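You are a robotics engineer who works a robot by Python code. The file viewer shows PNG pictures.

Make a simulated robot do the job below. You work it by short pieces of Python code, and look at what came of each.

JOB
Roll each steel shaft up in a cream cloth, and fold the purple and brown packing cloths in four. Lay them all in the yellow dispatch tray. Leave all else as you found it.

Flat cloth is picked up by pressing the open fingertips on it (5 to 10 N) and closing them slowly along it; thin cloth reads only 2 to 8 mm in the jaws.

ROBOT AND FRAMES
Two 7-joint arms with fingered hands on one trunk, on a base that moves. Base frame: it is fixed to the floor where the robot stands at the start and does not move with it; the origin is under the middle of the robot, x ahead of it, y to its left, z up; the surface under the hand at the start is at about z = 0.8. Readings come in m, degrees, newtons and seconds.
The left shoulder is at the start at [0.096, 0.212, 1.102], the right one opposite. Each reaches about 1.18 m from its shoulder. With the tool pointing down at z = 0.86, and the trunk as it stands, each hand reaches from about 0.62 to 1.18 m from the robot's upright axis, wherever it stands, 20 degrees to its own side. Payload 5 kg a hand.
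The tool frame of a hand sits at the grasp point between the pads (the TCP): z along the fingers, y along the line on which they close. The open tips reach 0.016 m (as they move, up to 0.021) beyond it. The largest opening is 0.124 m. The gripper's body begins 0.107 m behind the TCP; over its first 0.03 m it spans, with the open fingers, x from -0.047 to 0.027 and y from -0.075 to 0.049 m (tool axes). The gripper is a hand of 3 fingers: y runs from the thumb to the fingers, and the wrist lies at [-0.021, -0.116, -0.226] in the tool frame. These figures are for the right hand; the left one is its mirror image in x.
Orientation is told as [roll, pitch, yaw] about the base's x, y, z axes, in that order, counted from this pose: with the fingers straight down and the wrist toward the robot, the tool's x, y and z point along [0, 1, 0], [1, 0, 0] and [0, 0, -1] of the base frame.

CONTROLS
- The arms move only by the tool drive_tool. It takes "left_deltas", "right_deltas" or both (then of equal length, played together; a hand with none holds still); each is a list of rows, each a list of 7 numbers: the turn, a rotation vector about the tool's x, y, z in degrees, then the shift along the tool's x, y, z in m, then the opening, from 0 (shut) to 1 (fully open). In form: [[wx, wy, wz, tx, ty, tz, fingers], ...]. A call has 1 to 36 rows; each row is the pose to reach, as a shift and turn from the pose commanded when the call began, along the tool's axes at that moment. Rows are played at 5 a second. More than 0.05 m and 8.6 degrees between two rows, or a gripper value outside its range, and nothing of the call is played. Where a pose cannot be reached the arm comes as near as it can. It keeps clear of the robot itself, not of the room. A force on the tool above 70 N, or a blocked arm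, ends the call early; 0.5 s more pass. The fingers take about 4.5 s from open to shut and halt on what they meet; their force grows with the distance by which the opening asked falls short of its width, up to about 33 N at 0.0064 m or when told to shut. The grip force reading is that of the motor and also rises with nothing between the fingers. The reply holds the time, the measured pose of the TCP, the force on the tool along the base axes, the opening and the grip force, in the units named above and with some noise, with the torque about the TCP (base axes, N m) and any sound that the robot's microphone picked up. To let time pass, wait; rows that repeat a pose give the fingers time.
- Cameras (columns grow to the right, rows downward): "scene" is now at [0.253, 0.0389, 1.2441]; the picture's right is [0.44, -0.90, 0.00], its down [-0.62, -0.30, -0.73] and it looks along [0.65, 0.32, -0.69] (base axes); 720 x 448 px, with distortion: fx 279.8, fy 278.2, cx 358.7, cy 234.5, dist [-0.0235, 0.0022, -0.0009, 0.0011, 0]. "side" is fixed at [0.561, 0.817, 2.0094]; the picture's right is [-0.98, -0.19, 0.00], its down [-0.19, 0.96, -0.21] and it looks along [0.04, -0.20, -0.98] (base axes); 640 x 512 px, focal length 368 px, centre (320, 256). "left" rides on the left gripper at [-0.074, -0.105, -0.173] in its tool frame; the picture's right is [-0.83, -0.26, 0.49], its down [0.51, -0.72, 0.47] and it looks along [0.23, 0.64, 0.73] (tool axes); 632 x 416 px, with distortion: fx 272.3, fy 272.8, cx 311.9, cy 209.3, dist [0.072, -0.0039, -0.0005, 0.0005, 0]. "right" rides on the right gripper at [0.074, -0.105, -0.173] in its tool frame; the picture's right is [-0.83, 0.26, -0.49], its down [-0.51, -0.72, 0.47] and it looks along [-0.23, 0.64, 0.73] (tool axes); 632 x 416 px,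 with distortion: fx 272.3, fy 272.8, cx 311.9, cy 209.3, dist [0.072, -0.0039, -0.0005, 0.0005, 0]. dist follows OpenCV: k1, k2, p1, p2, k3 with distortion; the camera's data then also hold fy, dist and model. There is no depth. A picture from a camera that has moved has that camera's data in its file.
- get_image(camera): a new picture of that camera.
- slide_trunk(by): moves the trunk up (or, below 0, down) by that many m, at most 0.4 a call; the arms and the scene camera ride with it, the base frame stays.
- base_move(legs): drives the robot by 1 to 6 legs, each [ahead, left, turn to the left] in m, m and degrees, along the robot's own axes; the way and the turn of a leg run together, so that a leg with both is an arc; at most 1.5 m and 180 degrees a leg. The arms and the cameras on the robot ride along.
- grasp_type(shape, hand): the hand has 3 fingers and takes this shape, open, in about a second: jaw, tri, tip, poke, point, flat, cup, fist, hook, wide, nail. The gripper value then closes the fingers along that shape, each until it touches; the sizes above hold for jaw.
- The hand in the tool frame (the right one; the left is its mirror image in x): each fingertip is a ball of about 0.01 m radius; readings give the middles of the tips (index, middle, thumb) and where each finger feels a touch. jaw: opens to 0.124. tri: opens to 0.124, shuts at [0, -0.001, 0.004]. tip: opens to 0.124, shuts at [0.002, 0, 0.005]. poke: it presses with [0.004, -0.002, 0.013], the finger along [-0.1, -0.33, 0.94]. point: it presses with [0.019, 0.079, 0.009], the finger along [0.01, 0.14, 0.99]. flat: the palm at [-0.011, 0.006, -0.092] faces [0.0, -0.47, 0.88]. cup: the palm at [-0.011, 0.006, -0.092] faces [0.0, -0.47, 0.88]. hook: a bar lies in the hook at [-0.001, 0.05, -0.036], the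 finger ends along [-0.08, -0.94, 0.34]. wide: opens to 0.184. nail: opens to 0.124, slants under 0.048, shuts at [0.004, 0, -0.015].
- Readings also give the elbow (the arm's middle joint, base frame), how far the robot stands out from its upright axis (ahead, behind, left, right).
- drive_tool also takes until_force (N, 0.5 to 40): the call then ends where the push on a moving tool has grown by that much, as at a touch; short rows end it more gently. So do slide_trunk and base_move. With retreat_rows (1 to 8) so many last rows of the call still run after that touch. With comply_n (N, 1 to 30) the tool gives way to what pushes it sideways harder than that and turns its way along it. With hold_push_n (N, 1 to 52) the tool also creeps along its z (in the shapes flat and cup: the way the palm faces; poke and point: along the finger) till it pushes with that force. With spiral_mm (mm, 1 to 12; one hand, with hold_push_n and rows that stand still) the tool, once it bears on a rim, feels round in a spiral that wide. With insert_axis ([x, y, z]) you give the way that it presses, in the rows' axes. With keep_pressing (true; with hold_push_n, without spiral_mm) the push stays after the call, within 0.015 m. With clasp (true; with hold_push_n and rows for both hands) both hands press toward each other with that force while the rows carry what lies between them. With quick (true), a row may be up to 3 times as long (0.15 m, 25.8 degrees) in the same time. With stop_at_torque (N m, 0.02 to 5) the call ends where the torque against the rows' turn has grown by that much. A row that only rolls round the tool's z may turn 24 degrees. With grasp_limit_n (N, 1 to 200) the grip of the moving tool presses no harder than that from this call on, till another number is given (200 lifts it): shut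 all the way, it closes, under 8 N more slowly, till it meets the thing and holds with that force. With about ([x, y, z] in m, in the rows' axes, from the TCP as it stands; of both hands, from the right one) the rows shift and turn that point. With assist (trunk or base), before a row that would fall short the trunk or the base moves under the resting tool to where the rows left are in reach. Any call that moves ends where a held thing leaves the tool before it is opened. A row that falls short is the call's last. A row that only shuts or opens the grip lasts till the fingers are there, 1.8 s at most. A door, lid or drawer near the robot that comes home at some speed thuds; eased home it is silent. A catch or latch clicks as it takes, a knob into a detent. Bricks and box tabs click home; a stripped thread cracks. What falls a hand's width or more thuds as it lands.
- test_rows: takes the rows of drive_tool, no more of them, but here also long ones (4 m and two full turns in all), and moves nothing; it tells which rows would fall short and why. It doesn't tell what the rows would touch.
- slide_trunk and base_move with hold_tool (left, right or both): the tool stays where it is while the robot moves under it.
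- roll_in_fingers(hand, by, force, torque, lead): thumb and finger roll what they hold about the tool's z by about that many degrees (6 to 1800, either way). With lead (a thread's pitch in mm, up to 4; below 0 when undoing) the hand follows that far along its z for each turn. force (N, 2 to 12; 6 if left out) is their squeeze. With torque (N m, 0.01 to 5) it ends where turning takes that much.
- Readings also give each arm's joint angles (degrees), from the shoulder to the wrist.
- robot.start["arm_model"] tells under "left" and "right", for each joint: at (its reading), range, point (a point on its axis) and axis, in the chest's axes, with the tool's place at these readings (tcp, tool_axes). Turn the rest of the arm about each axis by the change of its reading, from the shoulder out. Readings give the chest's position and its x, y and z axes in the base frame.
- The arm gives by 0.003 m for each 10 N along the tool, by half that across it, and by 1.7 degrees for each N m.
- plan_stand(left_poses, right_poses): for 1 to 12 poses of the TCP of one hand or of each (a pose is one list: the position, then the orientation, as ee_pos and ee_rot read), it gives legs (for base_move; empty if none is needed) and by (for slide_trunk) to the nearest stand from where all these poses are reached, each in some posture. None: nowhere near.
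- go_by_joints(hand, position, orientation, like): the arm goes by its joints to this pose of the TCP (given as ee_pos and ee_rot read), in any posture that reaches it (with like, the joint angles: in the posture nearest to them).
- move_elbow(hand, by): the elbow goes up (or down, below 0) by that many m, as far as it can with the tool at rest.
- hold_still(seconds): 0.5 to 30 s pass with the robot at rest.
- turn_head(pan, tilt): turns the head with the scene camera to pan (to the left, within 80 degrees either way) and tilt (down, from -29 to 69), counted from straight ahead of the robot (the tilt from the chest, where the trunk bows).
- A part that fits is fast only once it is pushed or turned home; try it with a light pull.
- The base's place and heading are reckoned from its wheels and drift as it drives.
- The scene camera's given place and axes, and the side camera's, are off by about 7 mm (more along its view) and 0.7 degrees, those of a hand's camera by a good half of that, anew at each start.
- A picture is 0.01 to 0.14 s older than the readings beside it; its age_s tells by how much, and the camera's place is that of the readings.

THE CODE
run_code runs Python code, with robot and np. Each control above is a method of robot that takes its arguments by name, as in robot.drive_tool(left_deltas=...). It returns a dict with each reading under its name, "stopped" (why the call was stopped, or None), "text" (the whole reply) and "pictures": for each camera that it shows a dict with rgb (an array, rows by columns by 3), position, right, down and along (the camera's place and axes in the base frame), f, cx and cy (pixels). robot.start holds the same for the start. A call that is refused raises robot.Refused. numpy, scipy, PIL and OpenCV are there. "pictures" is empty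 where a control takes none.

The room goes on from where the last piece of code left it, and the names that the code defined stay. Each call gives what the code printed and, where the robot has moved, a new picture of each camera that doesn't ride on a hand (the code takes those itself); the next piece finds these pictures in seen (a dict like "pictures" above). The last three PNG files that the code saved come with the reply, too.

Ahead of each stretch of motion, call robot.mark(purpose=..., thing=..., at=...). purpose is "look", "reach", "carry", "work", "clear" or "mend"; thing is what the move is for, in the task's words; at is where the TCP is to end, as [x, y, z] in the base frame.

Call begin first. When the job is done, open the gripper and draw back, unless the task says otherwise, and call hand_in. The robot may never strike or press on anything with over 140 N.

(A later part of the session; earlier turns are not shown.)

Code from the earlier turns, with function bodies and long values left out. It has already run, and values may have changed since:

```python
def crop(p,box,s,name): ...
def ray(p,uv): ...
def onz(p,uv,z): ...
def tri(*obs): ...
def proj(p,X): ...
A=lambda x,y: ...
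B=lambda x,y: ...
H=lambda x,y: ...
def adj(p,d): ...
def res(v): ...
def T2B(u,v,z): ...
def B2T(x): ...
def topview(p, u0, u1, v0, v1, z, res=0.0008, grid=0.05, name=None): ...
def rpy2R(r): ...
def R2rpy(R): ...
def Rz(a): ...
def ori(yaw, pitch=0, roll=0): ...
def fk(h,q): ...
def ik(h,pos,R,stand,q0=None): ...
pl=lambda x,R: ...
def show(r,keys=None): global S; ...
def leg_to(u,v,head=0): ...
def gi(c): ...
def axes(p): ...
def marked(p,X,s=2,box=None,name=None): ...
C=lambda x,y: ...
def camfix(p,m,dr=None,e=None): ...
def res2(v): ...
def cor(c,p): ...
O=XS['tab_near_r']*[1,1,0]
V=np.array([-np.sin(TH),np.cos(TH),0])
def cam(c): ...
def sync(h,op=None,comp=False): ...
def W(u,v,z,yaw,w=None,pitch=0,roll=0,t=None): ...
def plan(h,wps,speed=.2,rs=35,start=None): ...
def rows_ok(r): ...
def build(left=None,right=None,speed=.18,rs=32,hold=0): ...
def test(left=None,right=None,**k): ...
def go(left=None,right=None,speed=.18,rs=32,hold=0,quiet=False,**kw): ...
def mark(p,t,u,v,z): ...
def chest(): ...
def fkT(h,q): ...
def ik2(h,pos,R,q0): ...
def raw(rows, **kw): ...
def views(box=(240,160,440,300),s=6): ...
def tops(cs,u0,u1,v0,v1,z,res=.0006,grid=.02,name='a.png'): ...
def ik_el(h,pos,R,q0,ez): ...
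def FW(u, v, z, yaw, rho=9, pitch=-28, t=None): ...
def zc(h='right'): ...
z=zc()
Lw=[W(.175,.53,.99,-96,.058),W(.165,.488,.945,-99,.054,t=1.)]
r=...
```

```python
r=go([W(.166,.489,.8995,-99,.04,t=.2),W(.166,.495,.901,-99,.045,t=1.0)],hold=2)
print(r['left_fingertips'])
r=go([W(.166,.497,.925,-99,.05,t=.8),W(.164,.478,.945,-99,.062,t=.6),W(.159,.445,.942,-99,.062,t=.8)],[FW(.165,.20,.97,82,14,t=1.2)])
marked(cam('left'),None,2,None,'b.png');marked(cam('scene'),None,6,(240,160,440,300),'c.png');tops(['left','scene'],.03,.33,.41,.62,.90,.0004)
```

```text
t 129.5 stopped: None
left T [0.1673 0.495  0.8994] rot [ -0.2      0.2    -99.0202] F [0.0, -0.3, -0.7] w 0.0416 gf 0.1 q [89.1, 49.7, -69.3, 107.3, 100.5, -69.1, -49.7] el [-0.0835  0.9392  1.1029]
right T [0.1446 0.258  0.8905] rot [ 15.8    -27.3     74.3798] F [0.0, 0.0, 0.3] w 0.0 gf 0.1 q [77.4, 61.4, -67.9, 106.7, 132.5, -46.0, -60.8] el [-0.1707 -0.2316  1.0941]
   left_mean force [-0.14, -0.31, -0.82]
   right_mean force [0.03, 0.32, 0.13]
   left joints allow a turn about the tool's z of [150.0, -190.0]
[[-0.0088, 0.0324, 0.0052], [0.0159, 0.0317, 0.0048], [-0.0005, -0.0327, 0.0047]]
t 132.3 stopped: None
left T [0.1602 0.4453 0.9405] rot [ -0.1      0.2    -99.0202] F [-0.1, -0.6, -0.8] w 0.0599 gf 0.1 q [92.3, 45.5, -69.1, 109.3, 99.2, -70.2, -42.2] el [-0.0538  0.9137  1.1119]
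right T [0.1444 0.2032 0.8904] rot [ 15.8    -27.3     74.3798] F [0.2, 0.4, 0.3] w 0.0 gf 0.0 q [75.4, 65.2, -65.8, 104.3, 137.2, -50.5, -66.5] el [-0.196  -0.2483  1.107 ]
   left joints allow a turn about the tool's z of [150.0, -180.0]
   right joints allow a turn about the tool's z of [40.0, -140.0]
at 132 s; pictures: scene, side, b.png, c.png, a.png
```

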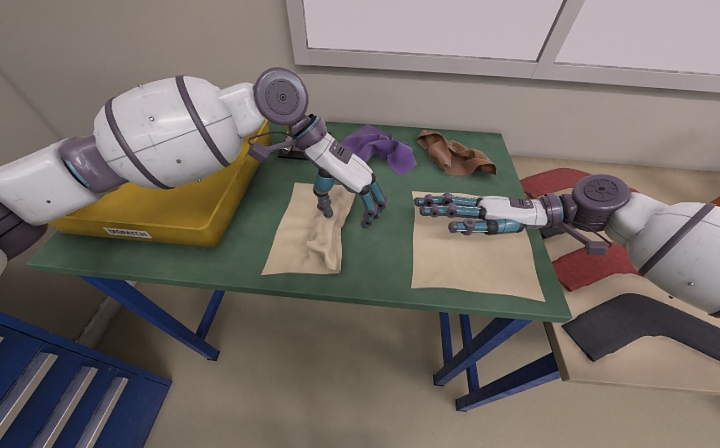

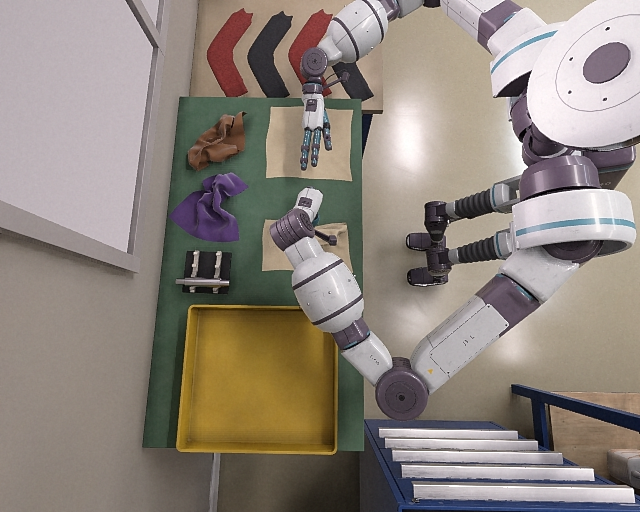

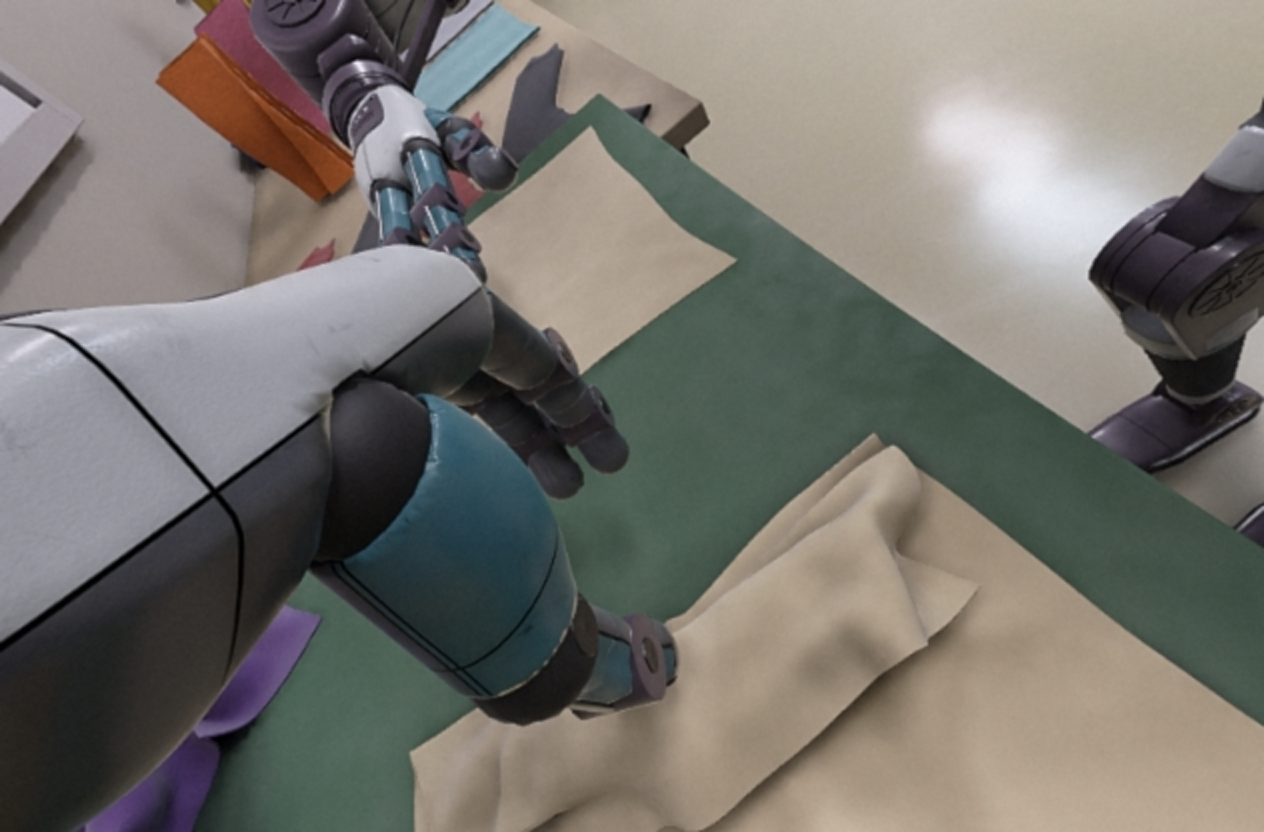

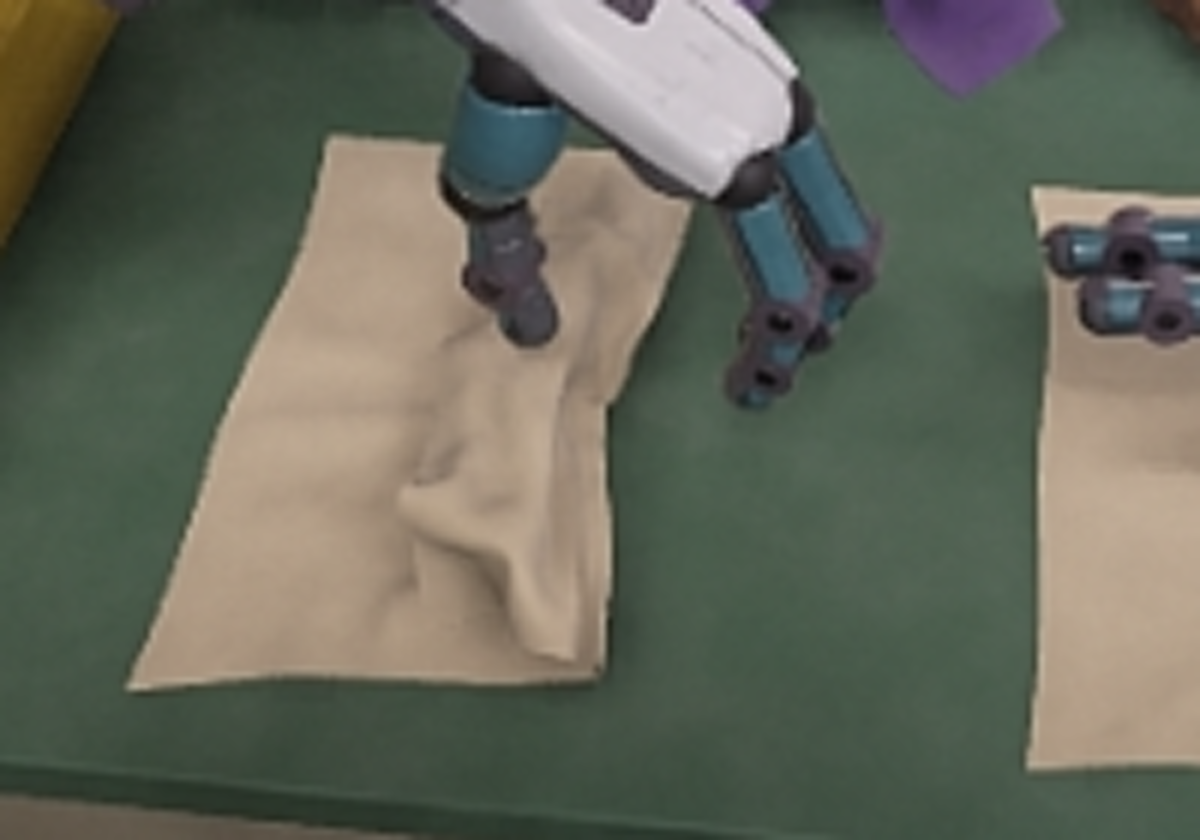

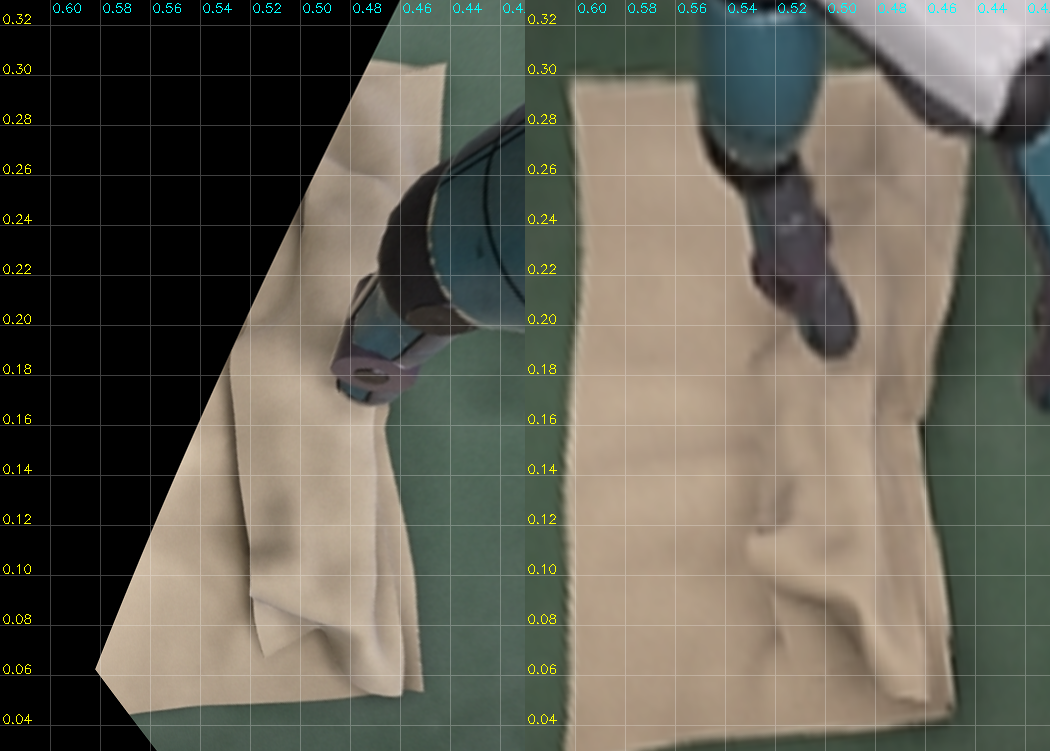

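```python
Lw=[W(.158,.455,.929,-96,.062,t=.7),W(.158,.4616,.9232,-95,.062,t=.4),W(.158,.471,.916,-95,.062,t=.5),W(.158,.476,.908,-95,.062,t=.5),W(.158,.4775,.9,-95,.062,t=.6)]
r=go(Lw)
marked(cam('left'),None,2,None,'b.png');marked(cam('scene'),None,6,(240,160,440,300),'c.png');tops(['left','scene'],.03,.33,.41,.62,.895,.0004)
```

```text
t 135.5 stopped: None
left T [0.159  0.4774 0.8983] rot [  0.1      0.2    -94.9202] F [0.3, -0.2, -0.5] w 0.0599 gf 0.1 q [88.1, 49.3, -69.1, 110.0, 96.5, -66.4, -42.9] el [-0.0838  0.9372  1.0981]
right T [0.1445 0.2032 0.8903] rot [ 15.8    -27.3     74.3798] F [0.2, 0.3, -0.1] w 0.0 gf 0.1 q [75.4, 65.2, -65.8, 104.3, 137.1, -50.5, -66.5] el [-0.196  -0.2483  1.107 ]
   left joints allow a turn about the tool's z of [150.0, -180.0]
at 135 s; pictures: scene, side, b.png, c.png, a.png
```

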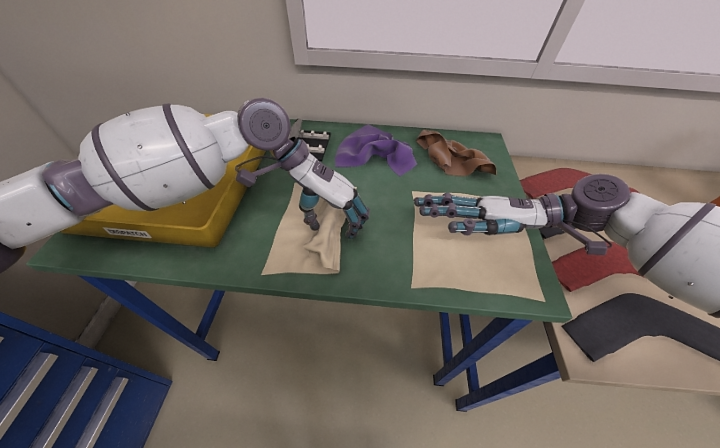

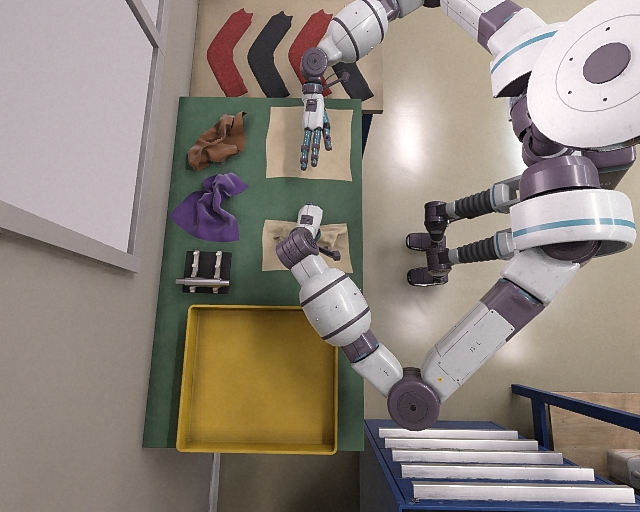

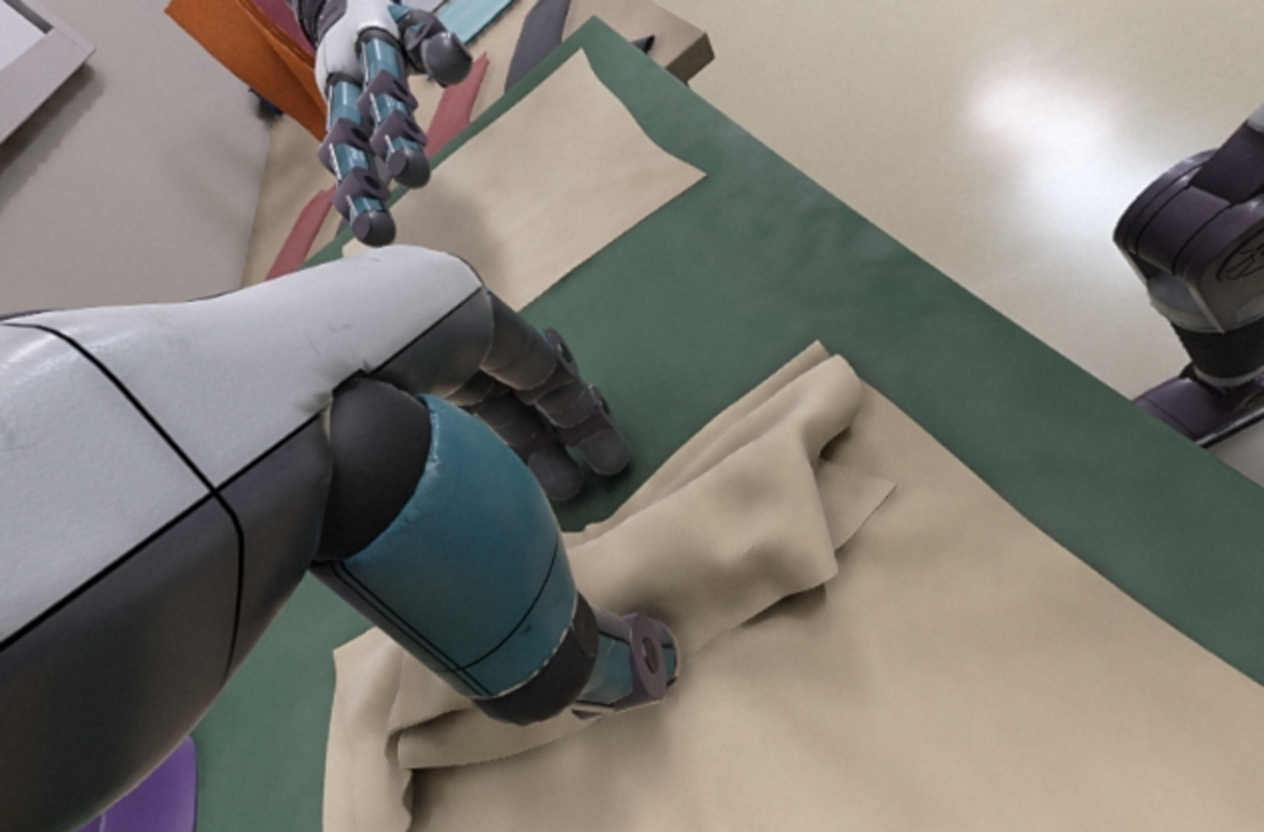

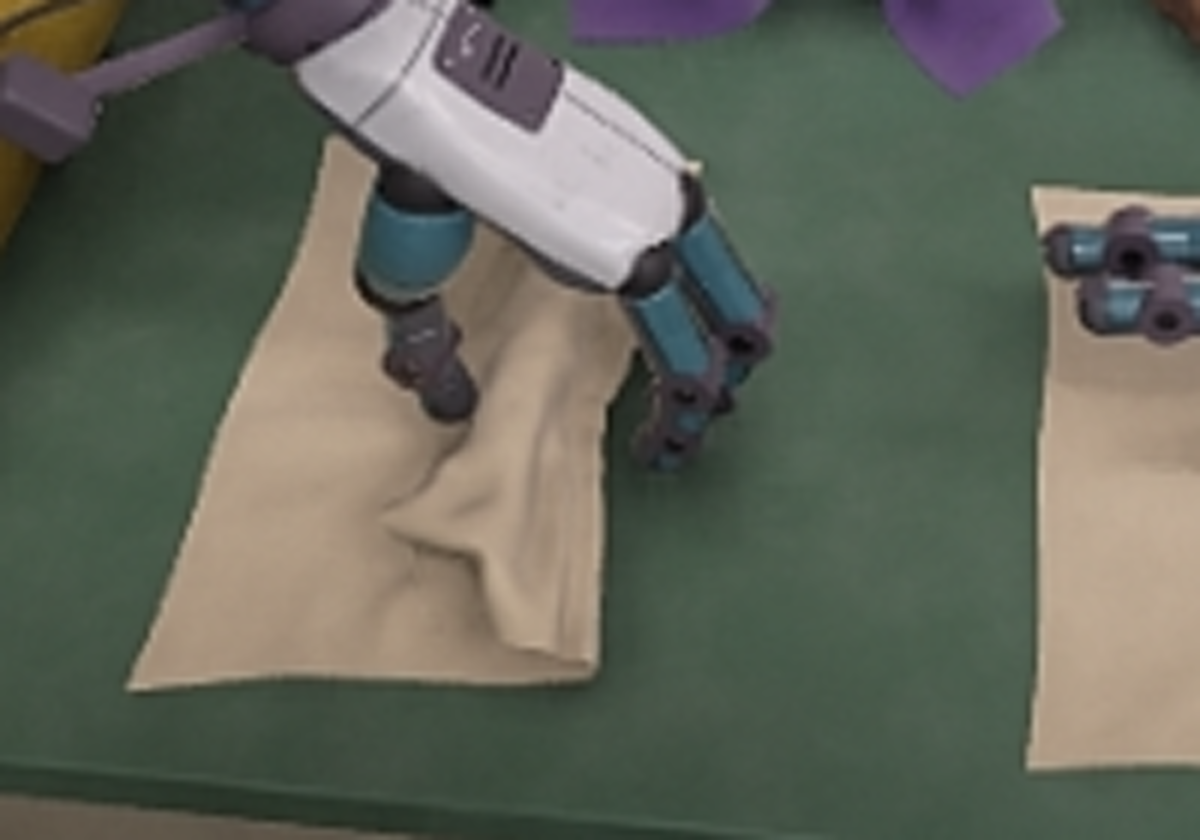

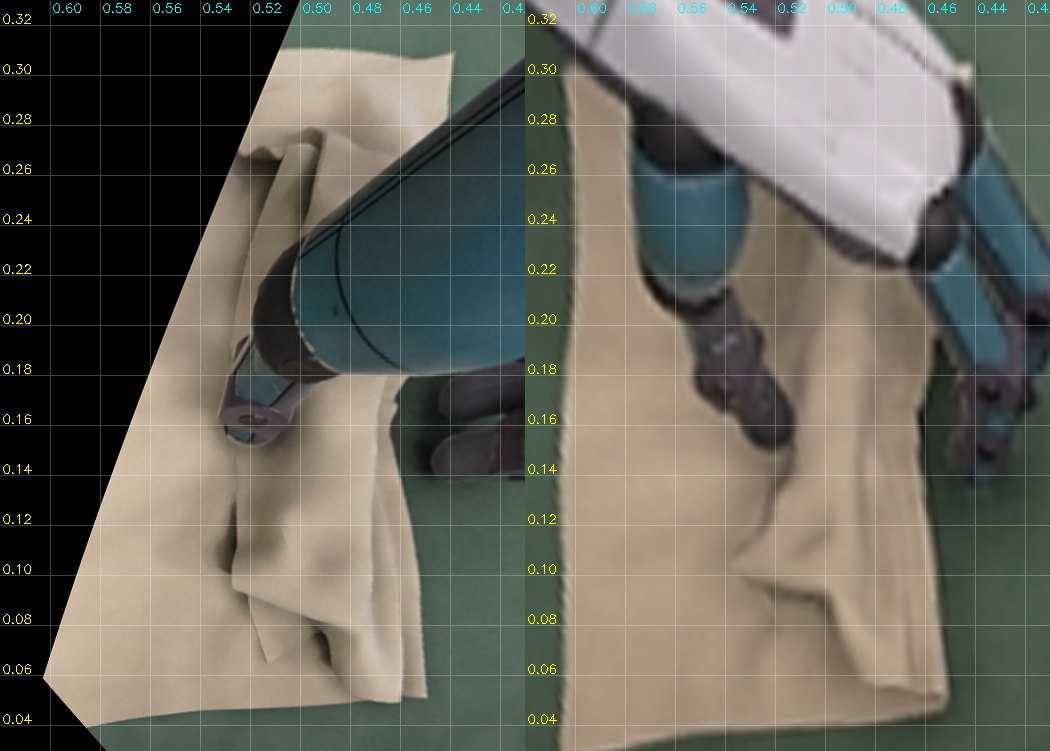

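```python
r=go([W(.158,.4775,.9,-95,0,t=.2)],hold=9)
print(r['left_fingertips'])
marked(cam('left'),None,2,None,'a.png')
if r.get('left_touch') or r['left_grip_width']>.012:
    r=go([W(.157,.462,.921,-94,0,t=1.2)])
    print(r['left_fingertips'],r['left_ft_torque'])
marked(cam('left'),None,2,None,'b.png');marked(cam('scene'),None,6,(240,160,440,300),'c.png');
```

```text
t 140.3 stopped: None
left T [0.1593 0.4778 0.8979] rot [  0.2      0.1    -95.0202] F [1.1, -0.8, -0.9] w 0.0151 gf 33.0 q [88.0, 49.4, -69.1, 110.0, 96.6, -66.4, -43.1] el [-0.0847  0.9375  1.0981]
right T [0.1446 0.2031 0.8903] rot [ 15.9    -27.3     74.3798] F [0.2, 0.4, 0.0] w 0.0 gf 0.0 q [75.4, 65.2, -65.8, 104.3, 137.1, -50.5, -66.5] el [-0.196  -0.2483  1.107 ]
   left_mean force [0.39, -0.56, -0.55]
   left_touch [[-0.0093, 0.0111, 0.0045], [0.0121, 0.0127, 0.0127], [0.0013, -0.0178, 0.0033]]
   right_mean force [0.12, 0.41, 0.08]
   left joints allow a turn about the tool's z of [150.0, -180.0]
[[-0.0084, 0.0184, 0.0057], [0.0162, 0.0183, 0.006], [-0.0004, -0.0262, 0.0043]]
t 142.3 stopped: None
left T [0.1582 0.4628 0.9197] rot [ -0.2      0.1    -93.9202] F [0.0, 0.2, -7.2] w 0.0142 gf 33.2 q [90.1, 48.4, -69.3, 110.9, 96.6, -66.8, -39.2] el [-0.0739  0.9315  1.1071]
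right T [0.1453 0.2034 0.8903] rot [ 15.9    -27.3     74.3798] F [-0.2, 0.5, -0.3] w 0.0 gf 0.0 q [75.4, 65.1, -65.8, 104.2, 137.1, -50.5, -66.5] el [-0.1952 -0.2487  1.1069]
   left_touch [[-0.0061, 0.0113, 0.004], [0.0137, 0.009, 0.0044], [0.0004, -0.0182, 0.0035]]
   left joints allow a turn about the tool's z of [150.0, -180.0]
[[-0.0056, 0.0178, 0.0055], [0.0146, 0.0171, 0.0074], [-0.0004, -0.0262, 0.0043]] [-0.15, 0.12, -0.03]
at 143 s; pictures: scene, side, a.png, b.png, c.png
```

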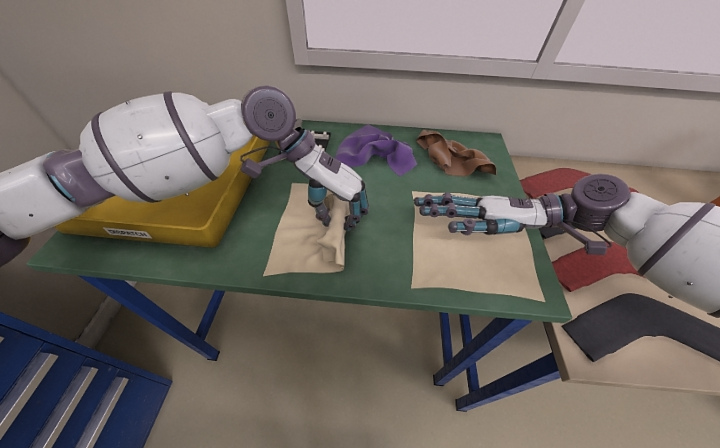

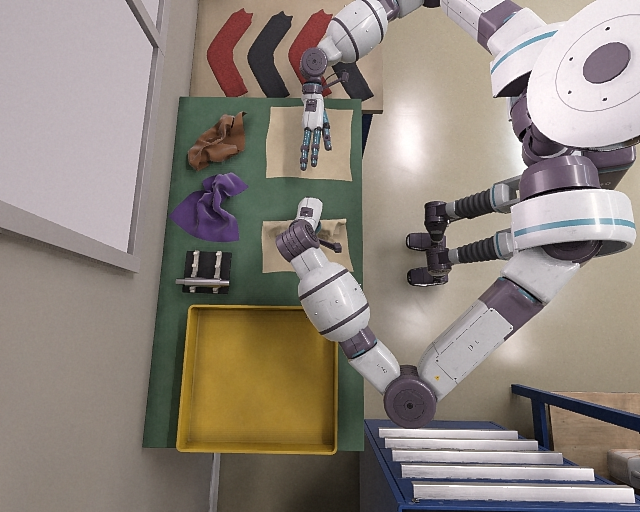

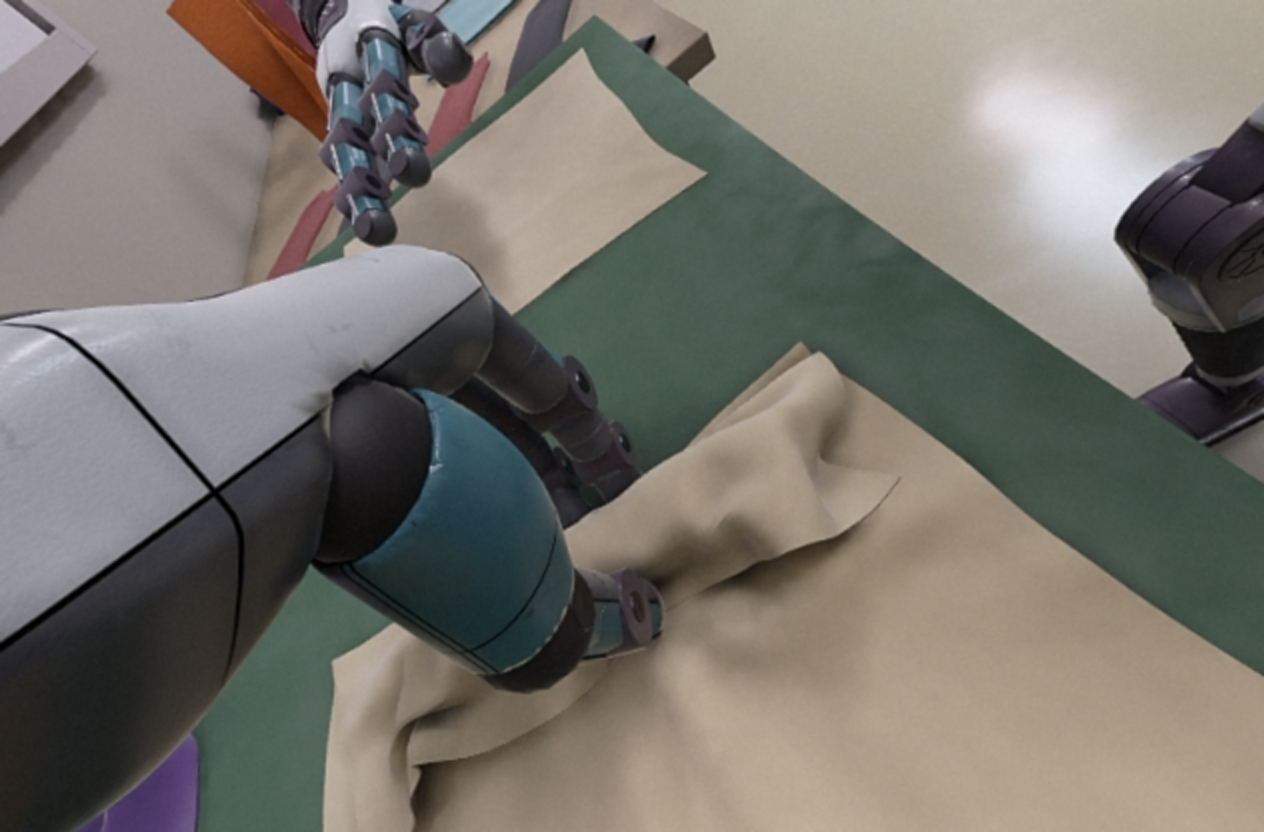

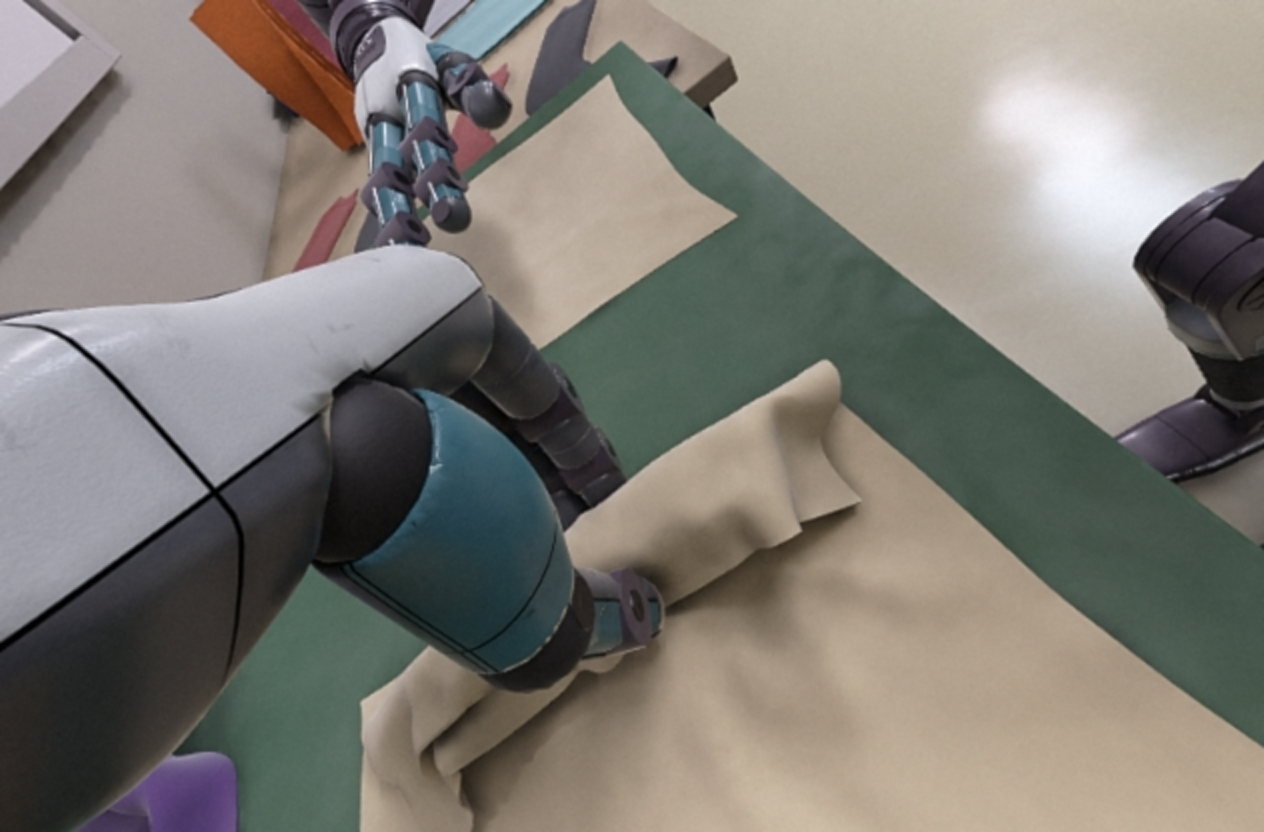

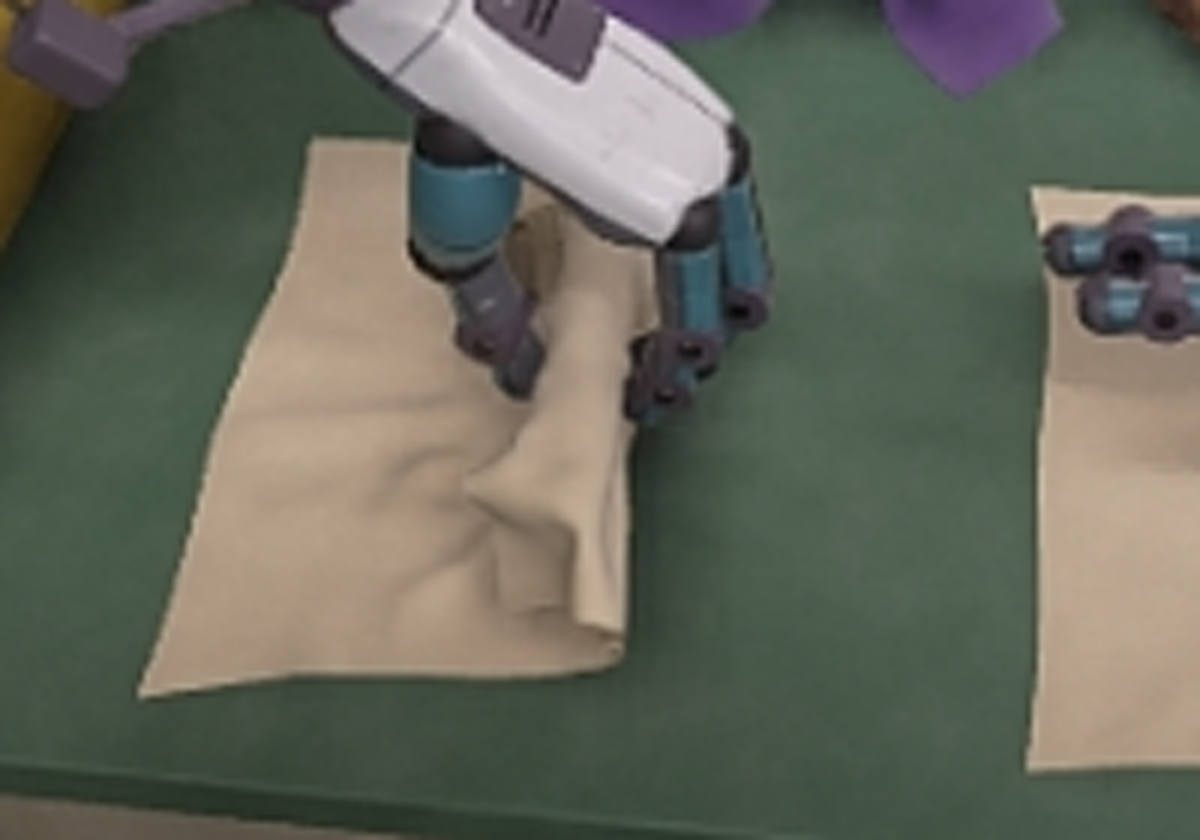

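```python
pL=cam('left');pS=cam('scene');pR=cam('right')
C6=lambda x,y:(240+(x+.5)/6-.5,160+(y+.5)/6-.5)
for n,a,b in [('kink',(800,532),(468,487)),('corner',(860,503),(500,612))]:
    x,e=tri((pL,H(*a)),(pS,C6(*b)));print(n,B2T(x),e)
def onv(p,uv,v):
    o,d=ray(p,uv);return B2T(o+d*(v-(o-O)@V)/(d@V))
for uv in [(668,606),(720,575),(755,550),(570,680),(500,730),(440,770)]:
    print(uv,[onv(pL,H(*uv),v)[[0,2]] for v in(.475,.485,.495,.505)])
marked(pL,None,5,(160,170,450,416),'a.png');marked(pR,None,2,None,'b.png');
```

```text
kink [0.0961 0.5003 0.9299] [0.00043365694443069585, 0.00043365694443050075]
corner [0.0727 0.4873 0.8914] [0.0012009343945942725, 0.0012009343945942805]
(668, 606) [array([0.162 , 0.8724]), array([0.1545, 0.8958]), array([0.147 , 0.9193]), array([0.1395, 0.9427])]
(720, 575) [array([0.1354, 0.8724]), array([0.1307, 0.8958]), array([0.126 , 0.9192]), array([0.1213, 0.9426])]
(755, 550) [array([0.1168, 0.876 ]), array([0.1141, 0.899 ]), array([0.1113, 0.9221]), array([0.1086, 0.9451])]
(570, 680) [array([0.2246, 0.8587]), array([0.2105, 0.8836]), array([0.1964, 0.9084]), array([0.1823, 0.9333])]
(500, 730) [array([0.2722, 0.8515]), array([0.2531, 0.8771]), array([0.2339, 0.9028]), array([0.2148, 0.9284])]
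(440, 770) [array([0.3127, 0.8485]), array([0.2893, 0.8745]), array([0.2659, 0.9004]), array([0.2425, 0.9263])]
at 144 s; pictures: a.png, b.png
```

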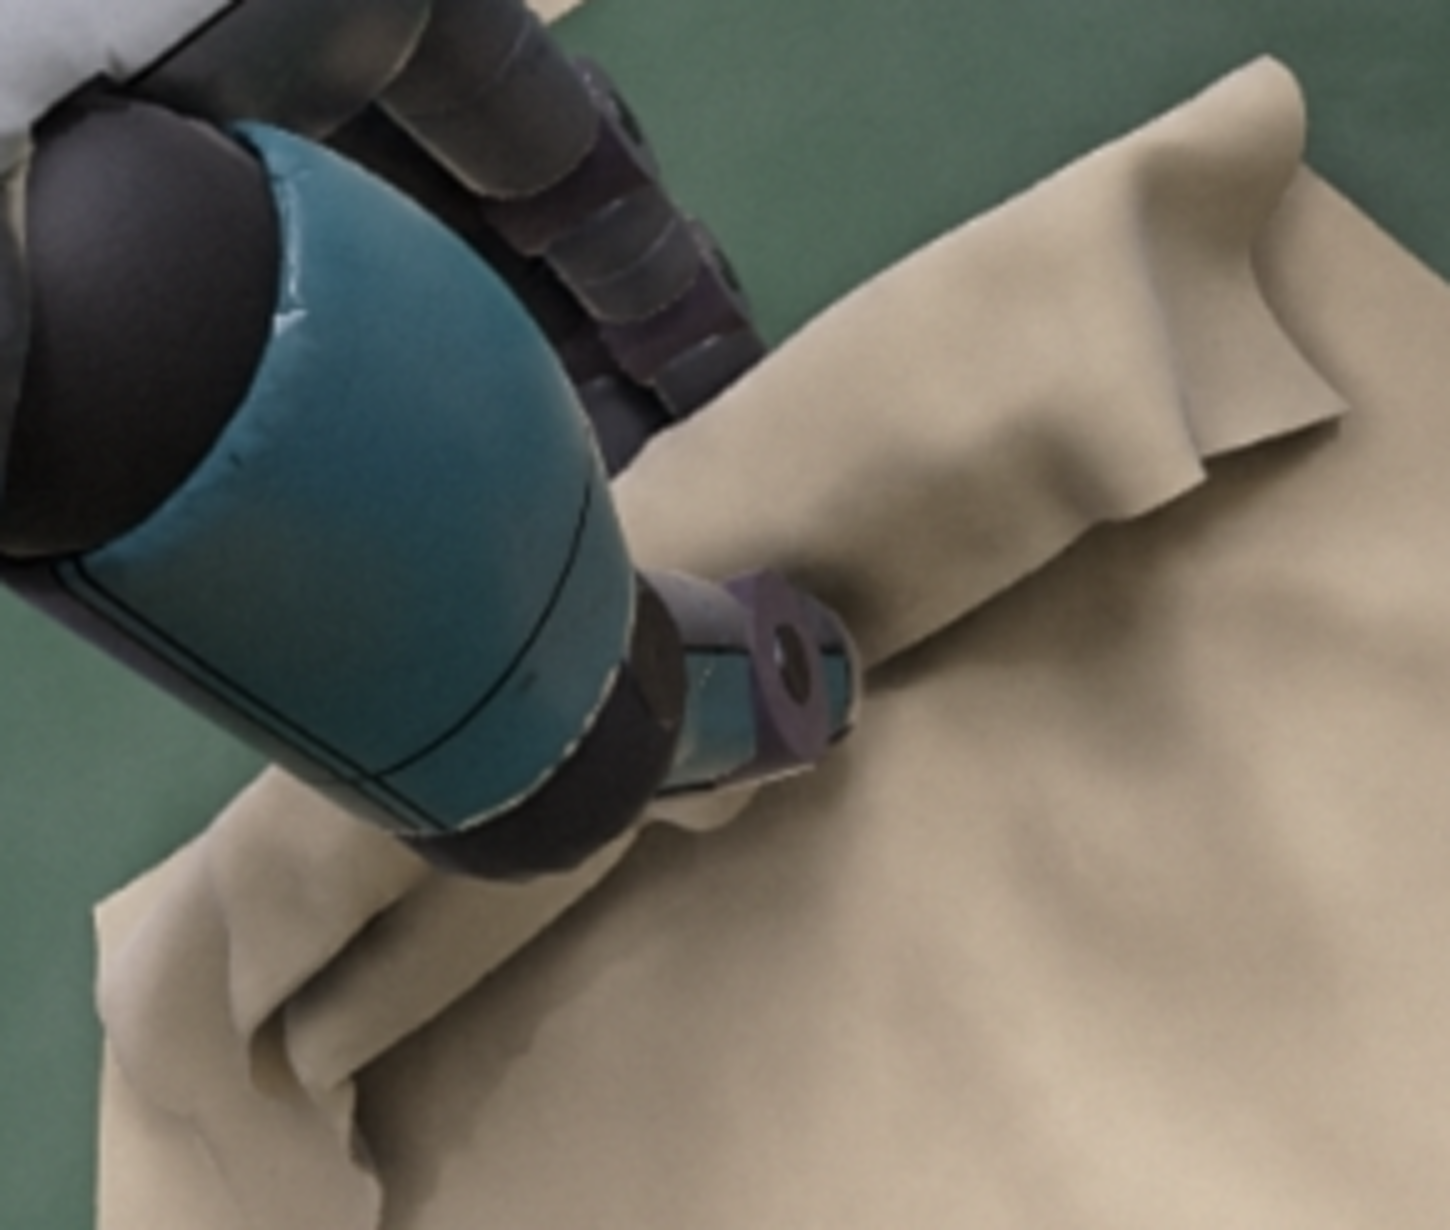

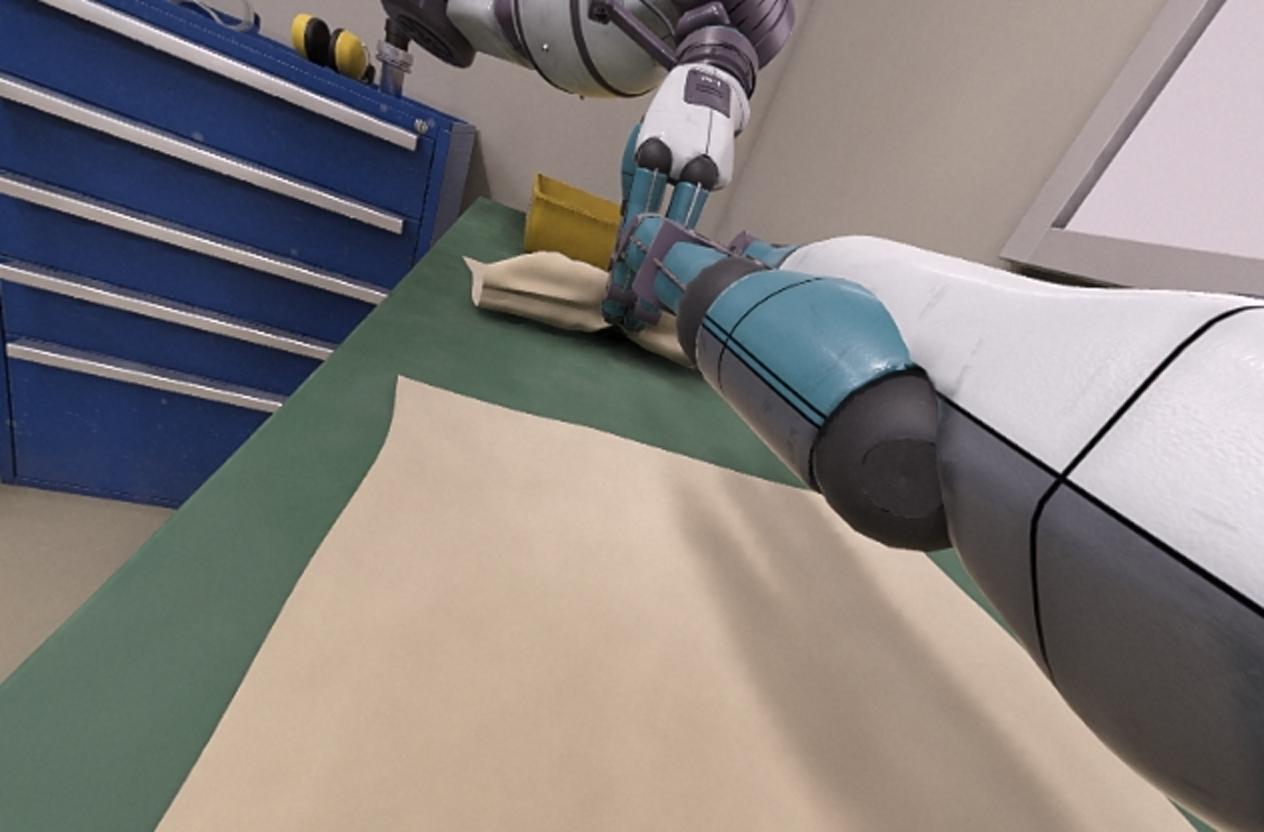

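```python
r=go([W(.157,.46,.921,-94,0,pitch=-14,t=.8),W(.158,.468,.913,-94,0,pitch=-22,t=.8),W(.159,.482,.9105,-94,0,pitch=-22,t=.9)])
print(r['left_fingertips'],r['left_ft_torque'])
marked(cam('left'),None,2,None,'a.png')
r=go([W(.159,.482,.9105,-94,.034,pitch=-22,t=.2),W(.159,.4775,.9125,-94,.044,pitch=-22,t=1.0)],hold=2)
print(r['left_fingertips'])
marked(cam('left'),None,2,None,'b.png');marked(cam('scene'),None,6,(240,160,440,300),'c.png');
```

```text
t 146.4 stopped: None
left T [0.1607 0.4828 0.9098] rot [  0.5    -21.7    -94.2202] F [0.2, -0.1, -5.2] w 0.0137 gf 33.1 q [76.7, 53.8, -59.1, 106.6, 116.9, -57.6, -62.5] el [-0.1393  0.9635  1.064 ]
right T [0.1451 0.2033 0.8904] rot [ 15.9    -27.3     74.3798] F [-0.1, 0.3, 0.2] w 0.0 gf 0.1 q [75.5, 65.2, -65.7, 104.3, 137.1, -50.5, -66.4] el [-0.195  -0.2485  1.1059]
   left_touch [[-0.0051, 0.0096, 0.0044], [0.0139, 0.0082, 0.0034], [-0.0003, -0.0189, 0.0035]]
   left joints allow a turn about the tool's z of [140.0, -190.0]
[[-0.0044, 0.0174, 0.0049], [0.0146, 0.0163, 0.0063], [-0.0014, -0.027, 0.0039]] [-0.18, -0.06, -0.06]
t 148.8 stopped: None
left T [0.16   0.478  0.9114] rot [ -0.1    -21.8    -94.0202] F [0.1, 0.3, -0.7] w 0.045 gf 0.1 q [76.9, 53.3, -59.2, 106.6, 116.7, -57.7, -61.6] el [-0.1357  0.9607  1.063 ]
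right T [0.145  0.2034 0.8906] rot [ 15.8    -27.3     74.3798] F [-0.1, 0.3, -0.1] w 0.0 gf 0.0 q [75.5, 65.2, -65.7, 104.3, 137.1, -50.5, -66.4] el [-0.195  -0.2485  1.1059]
   left_mean force [0.07, 0.19, -0.64]
   right_mean force [-0.09, 0.25, -0.06]
   left joints allow a turn about the tool's z of [140.0, -190.0]
[[-0.009, 0.0311, 0.0044], [0.0155, 0.0322, 0.0047], [-0.0006, -0.0326, 0.0025]]
at 149 s; pictures: scene, side, a.png, b.png, c.png
```

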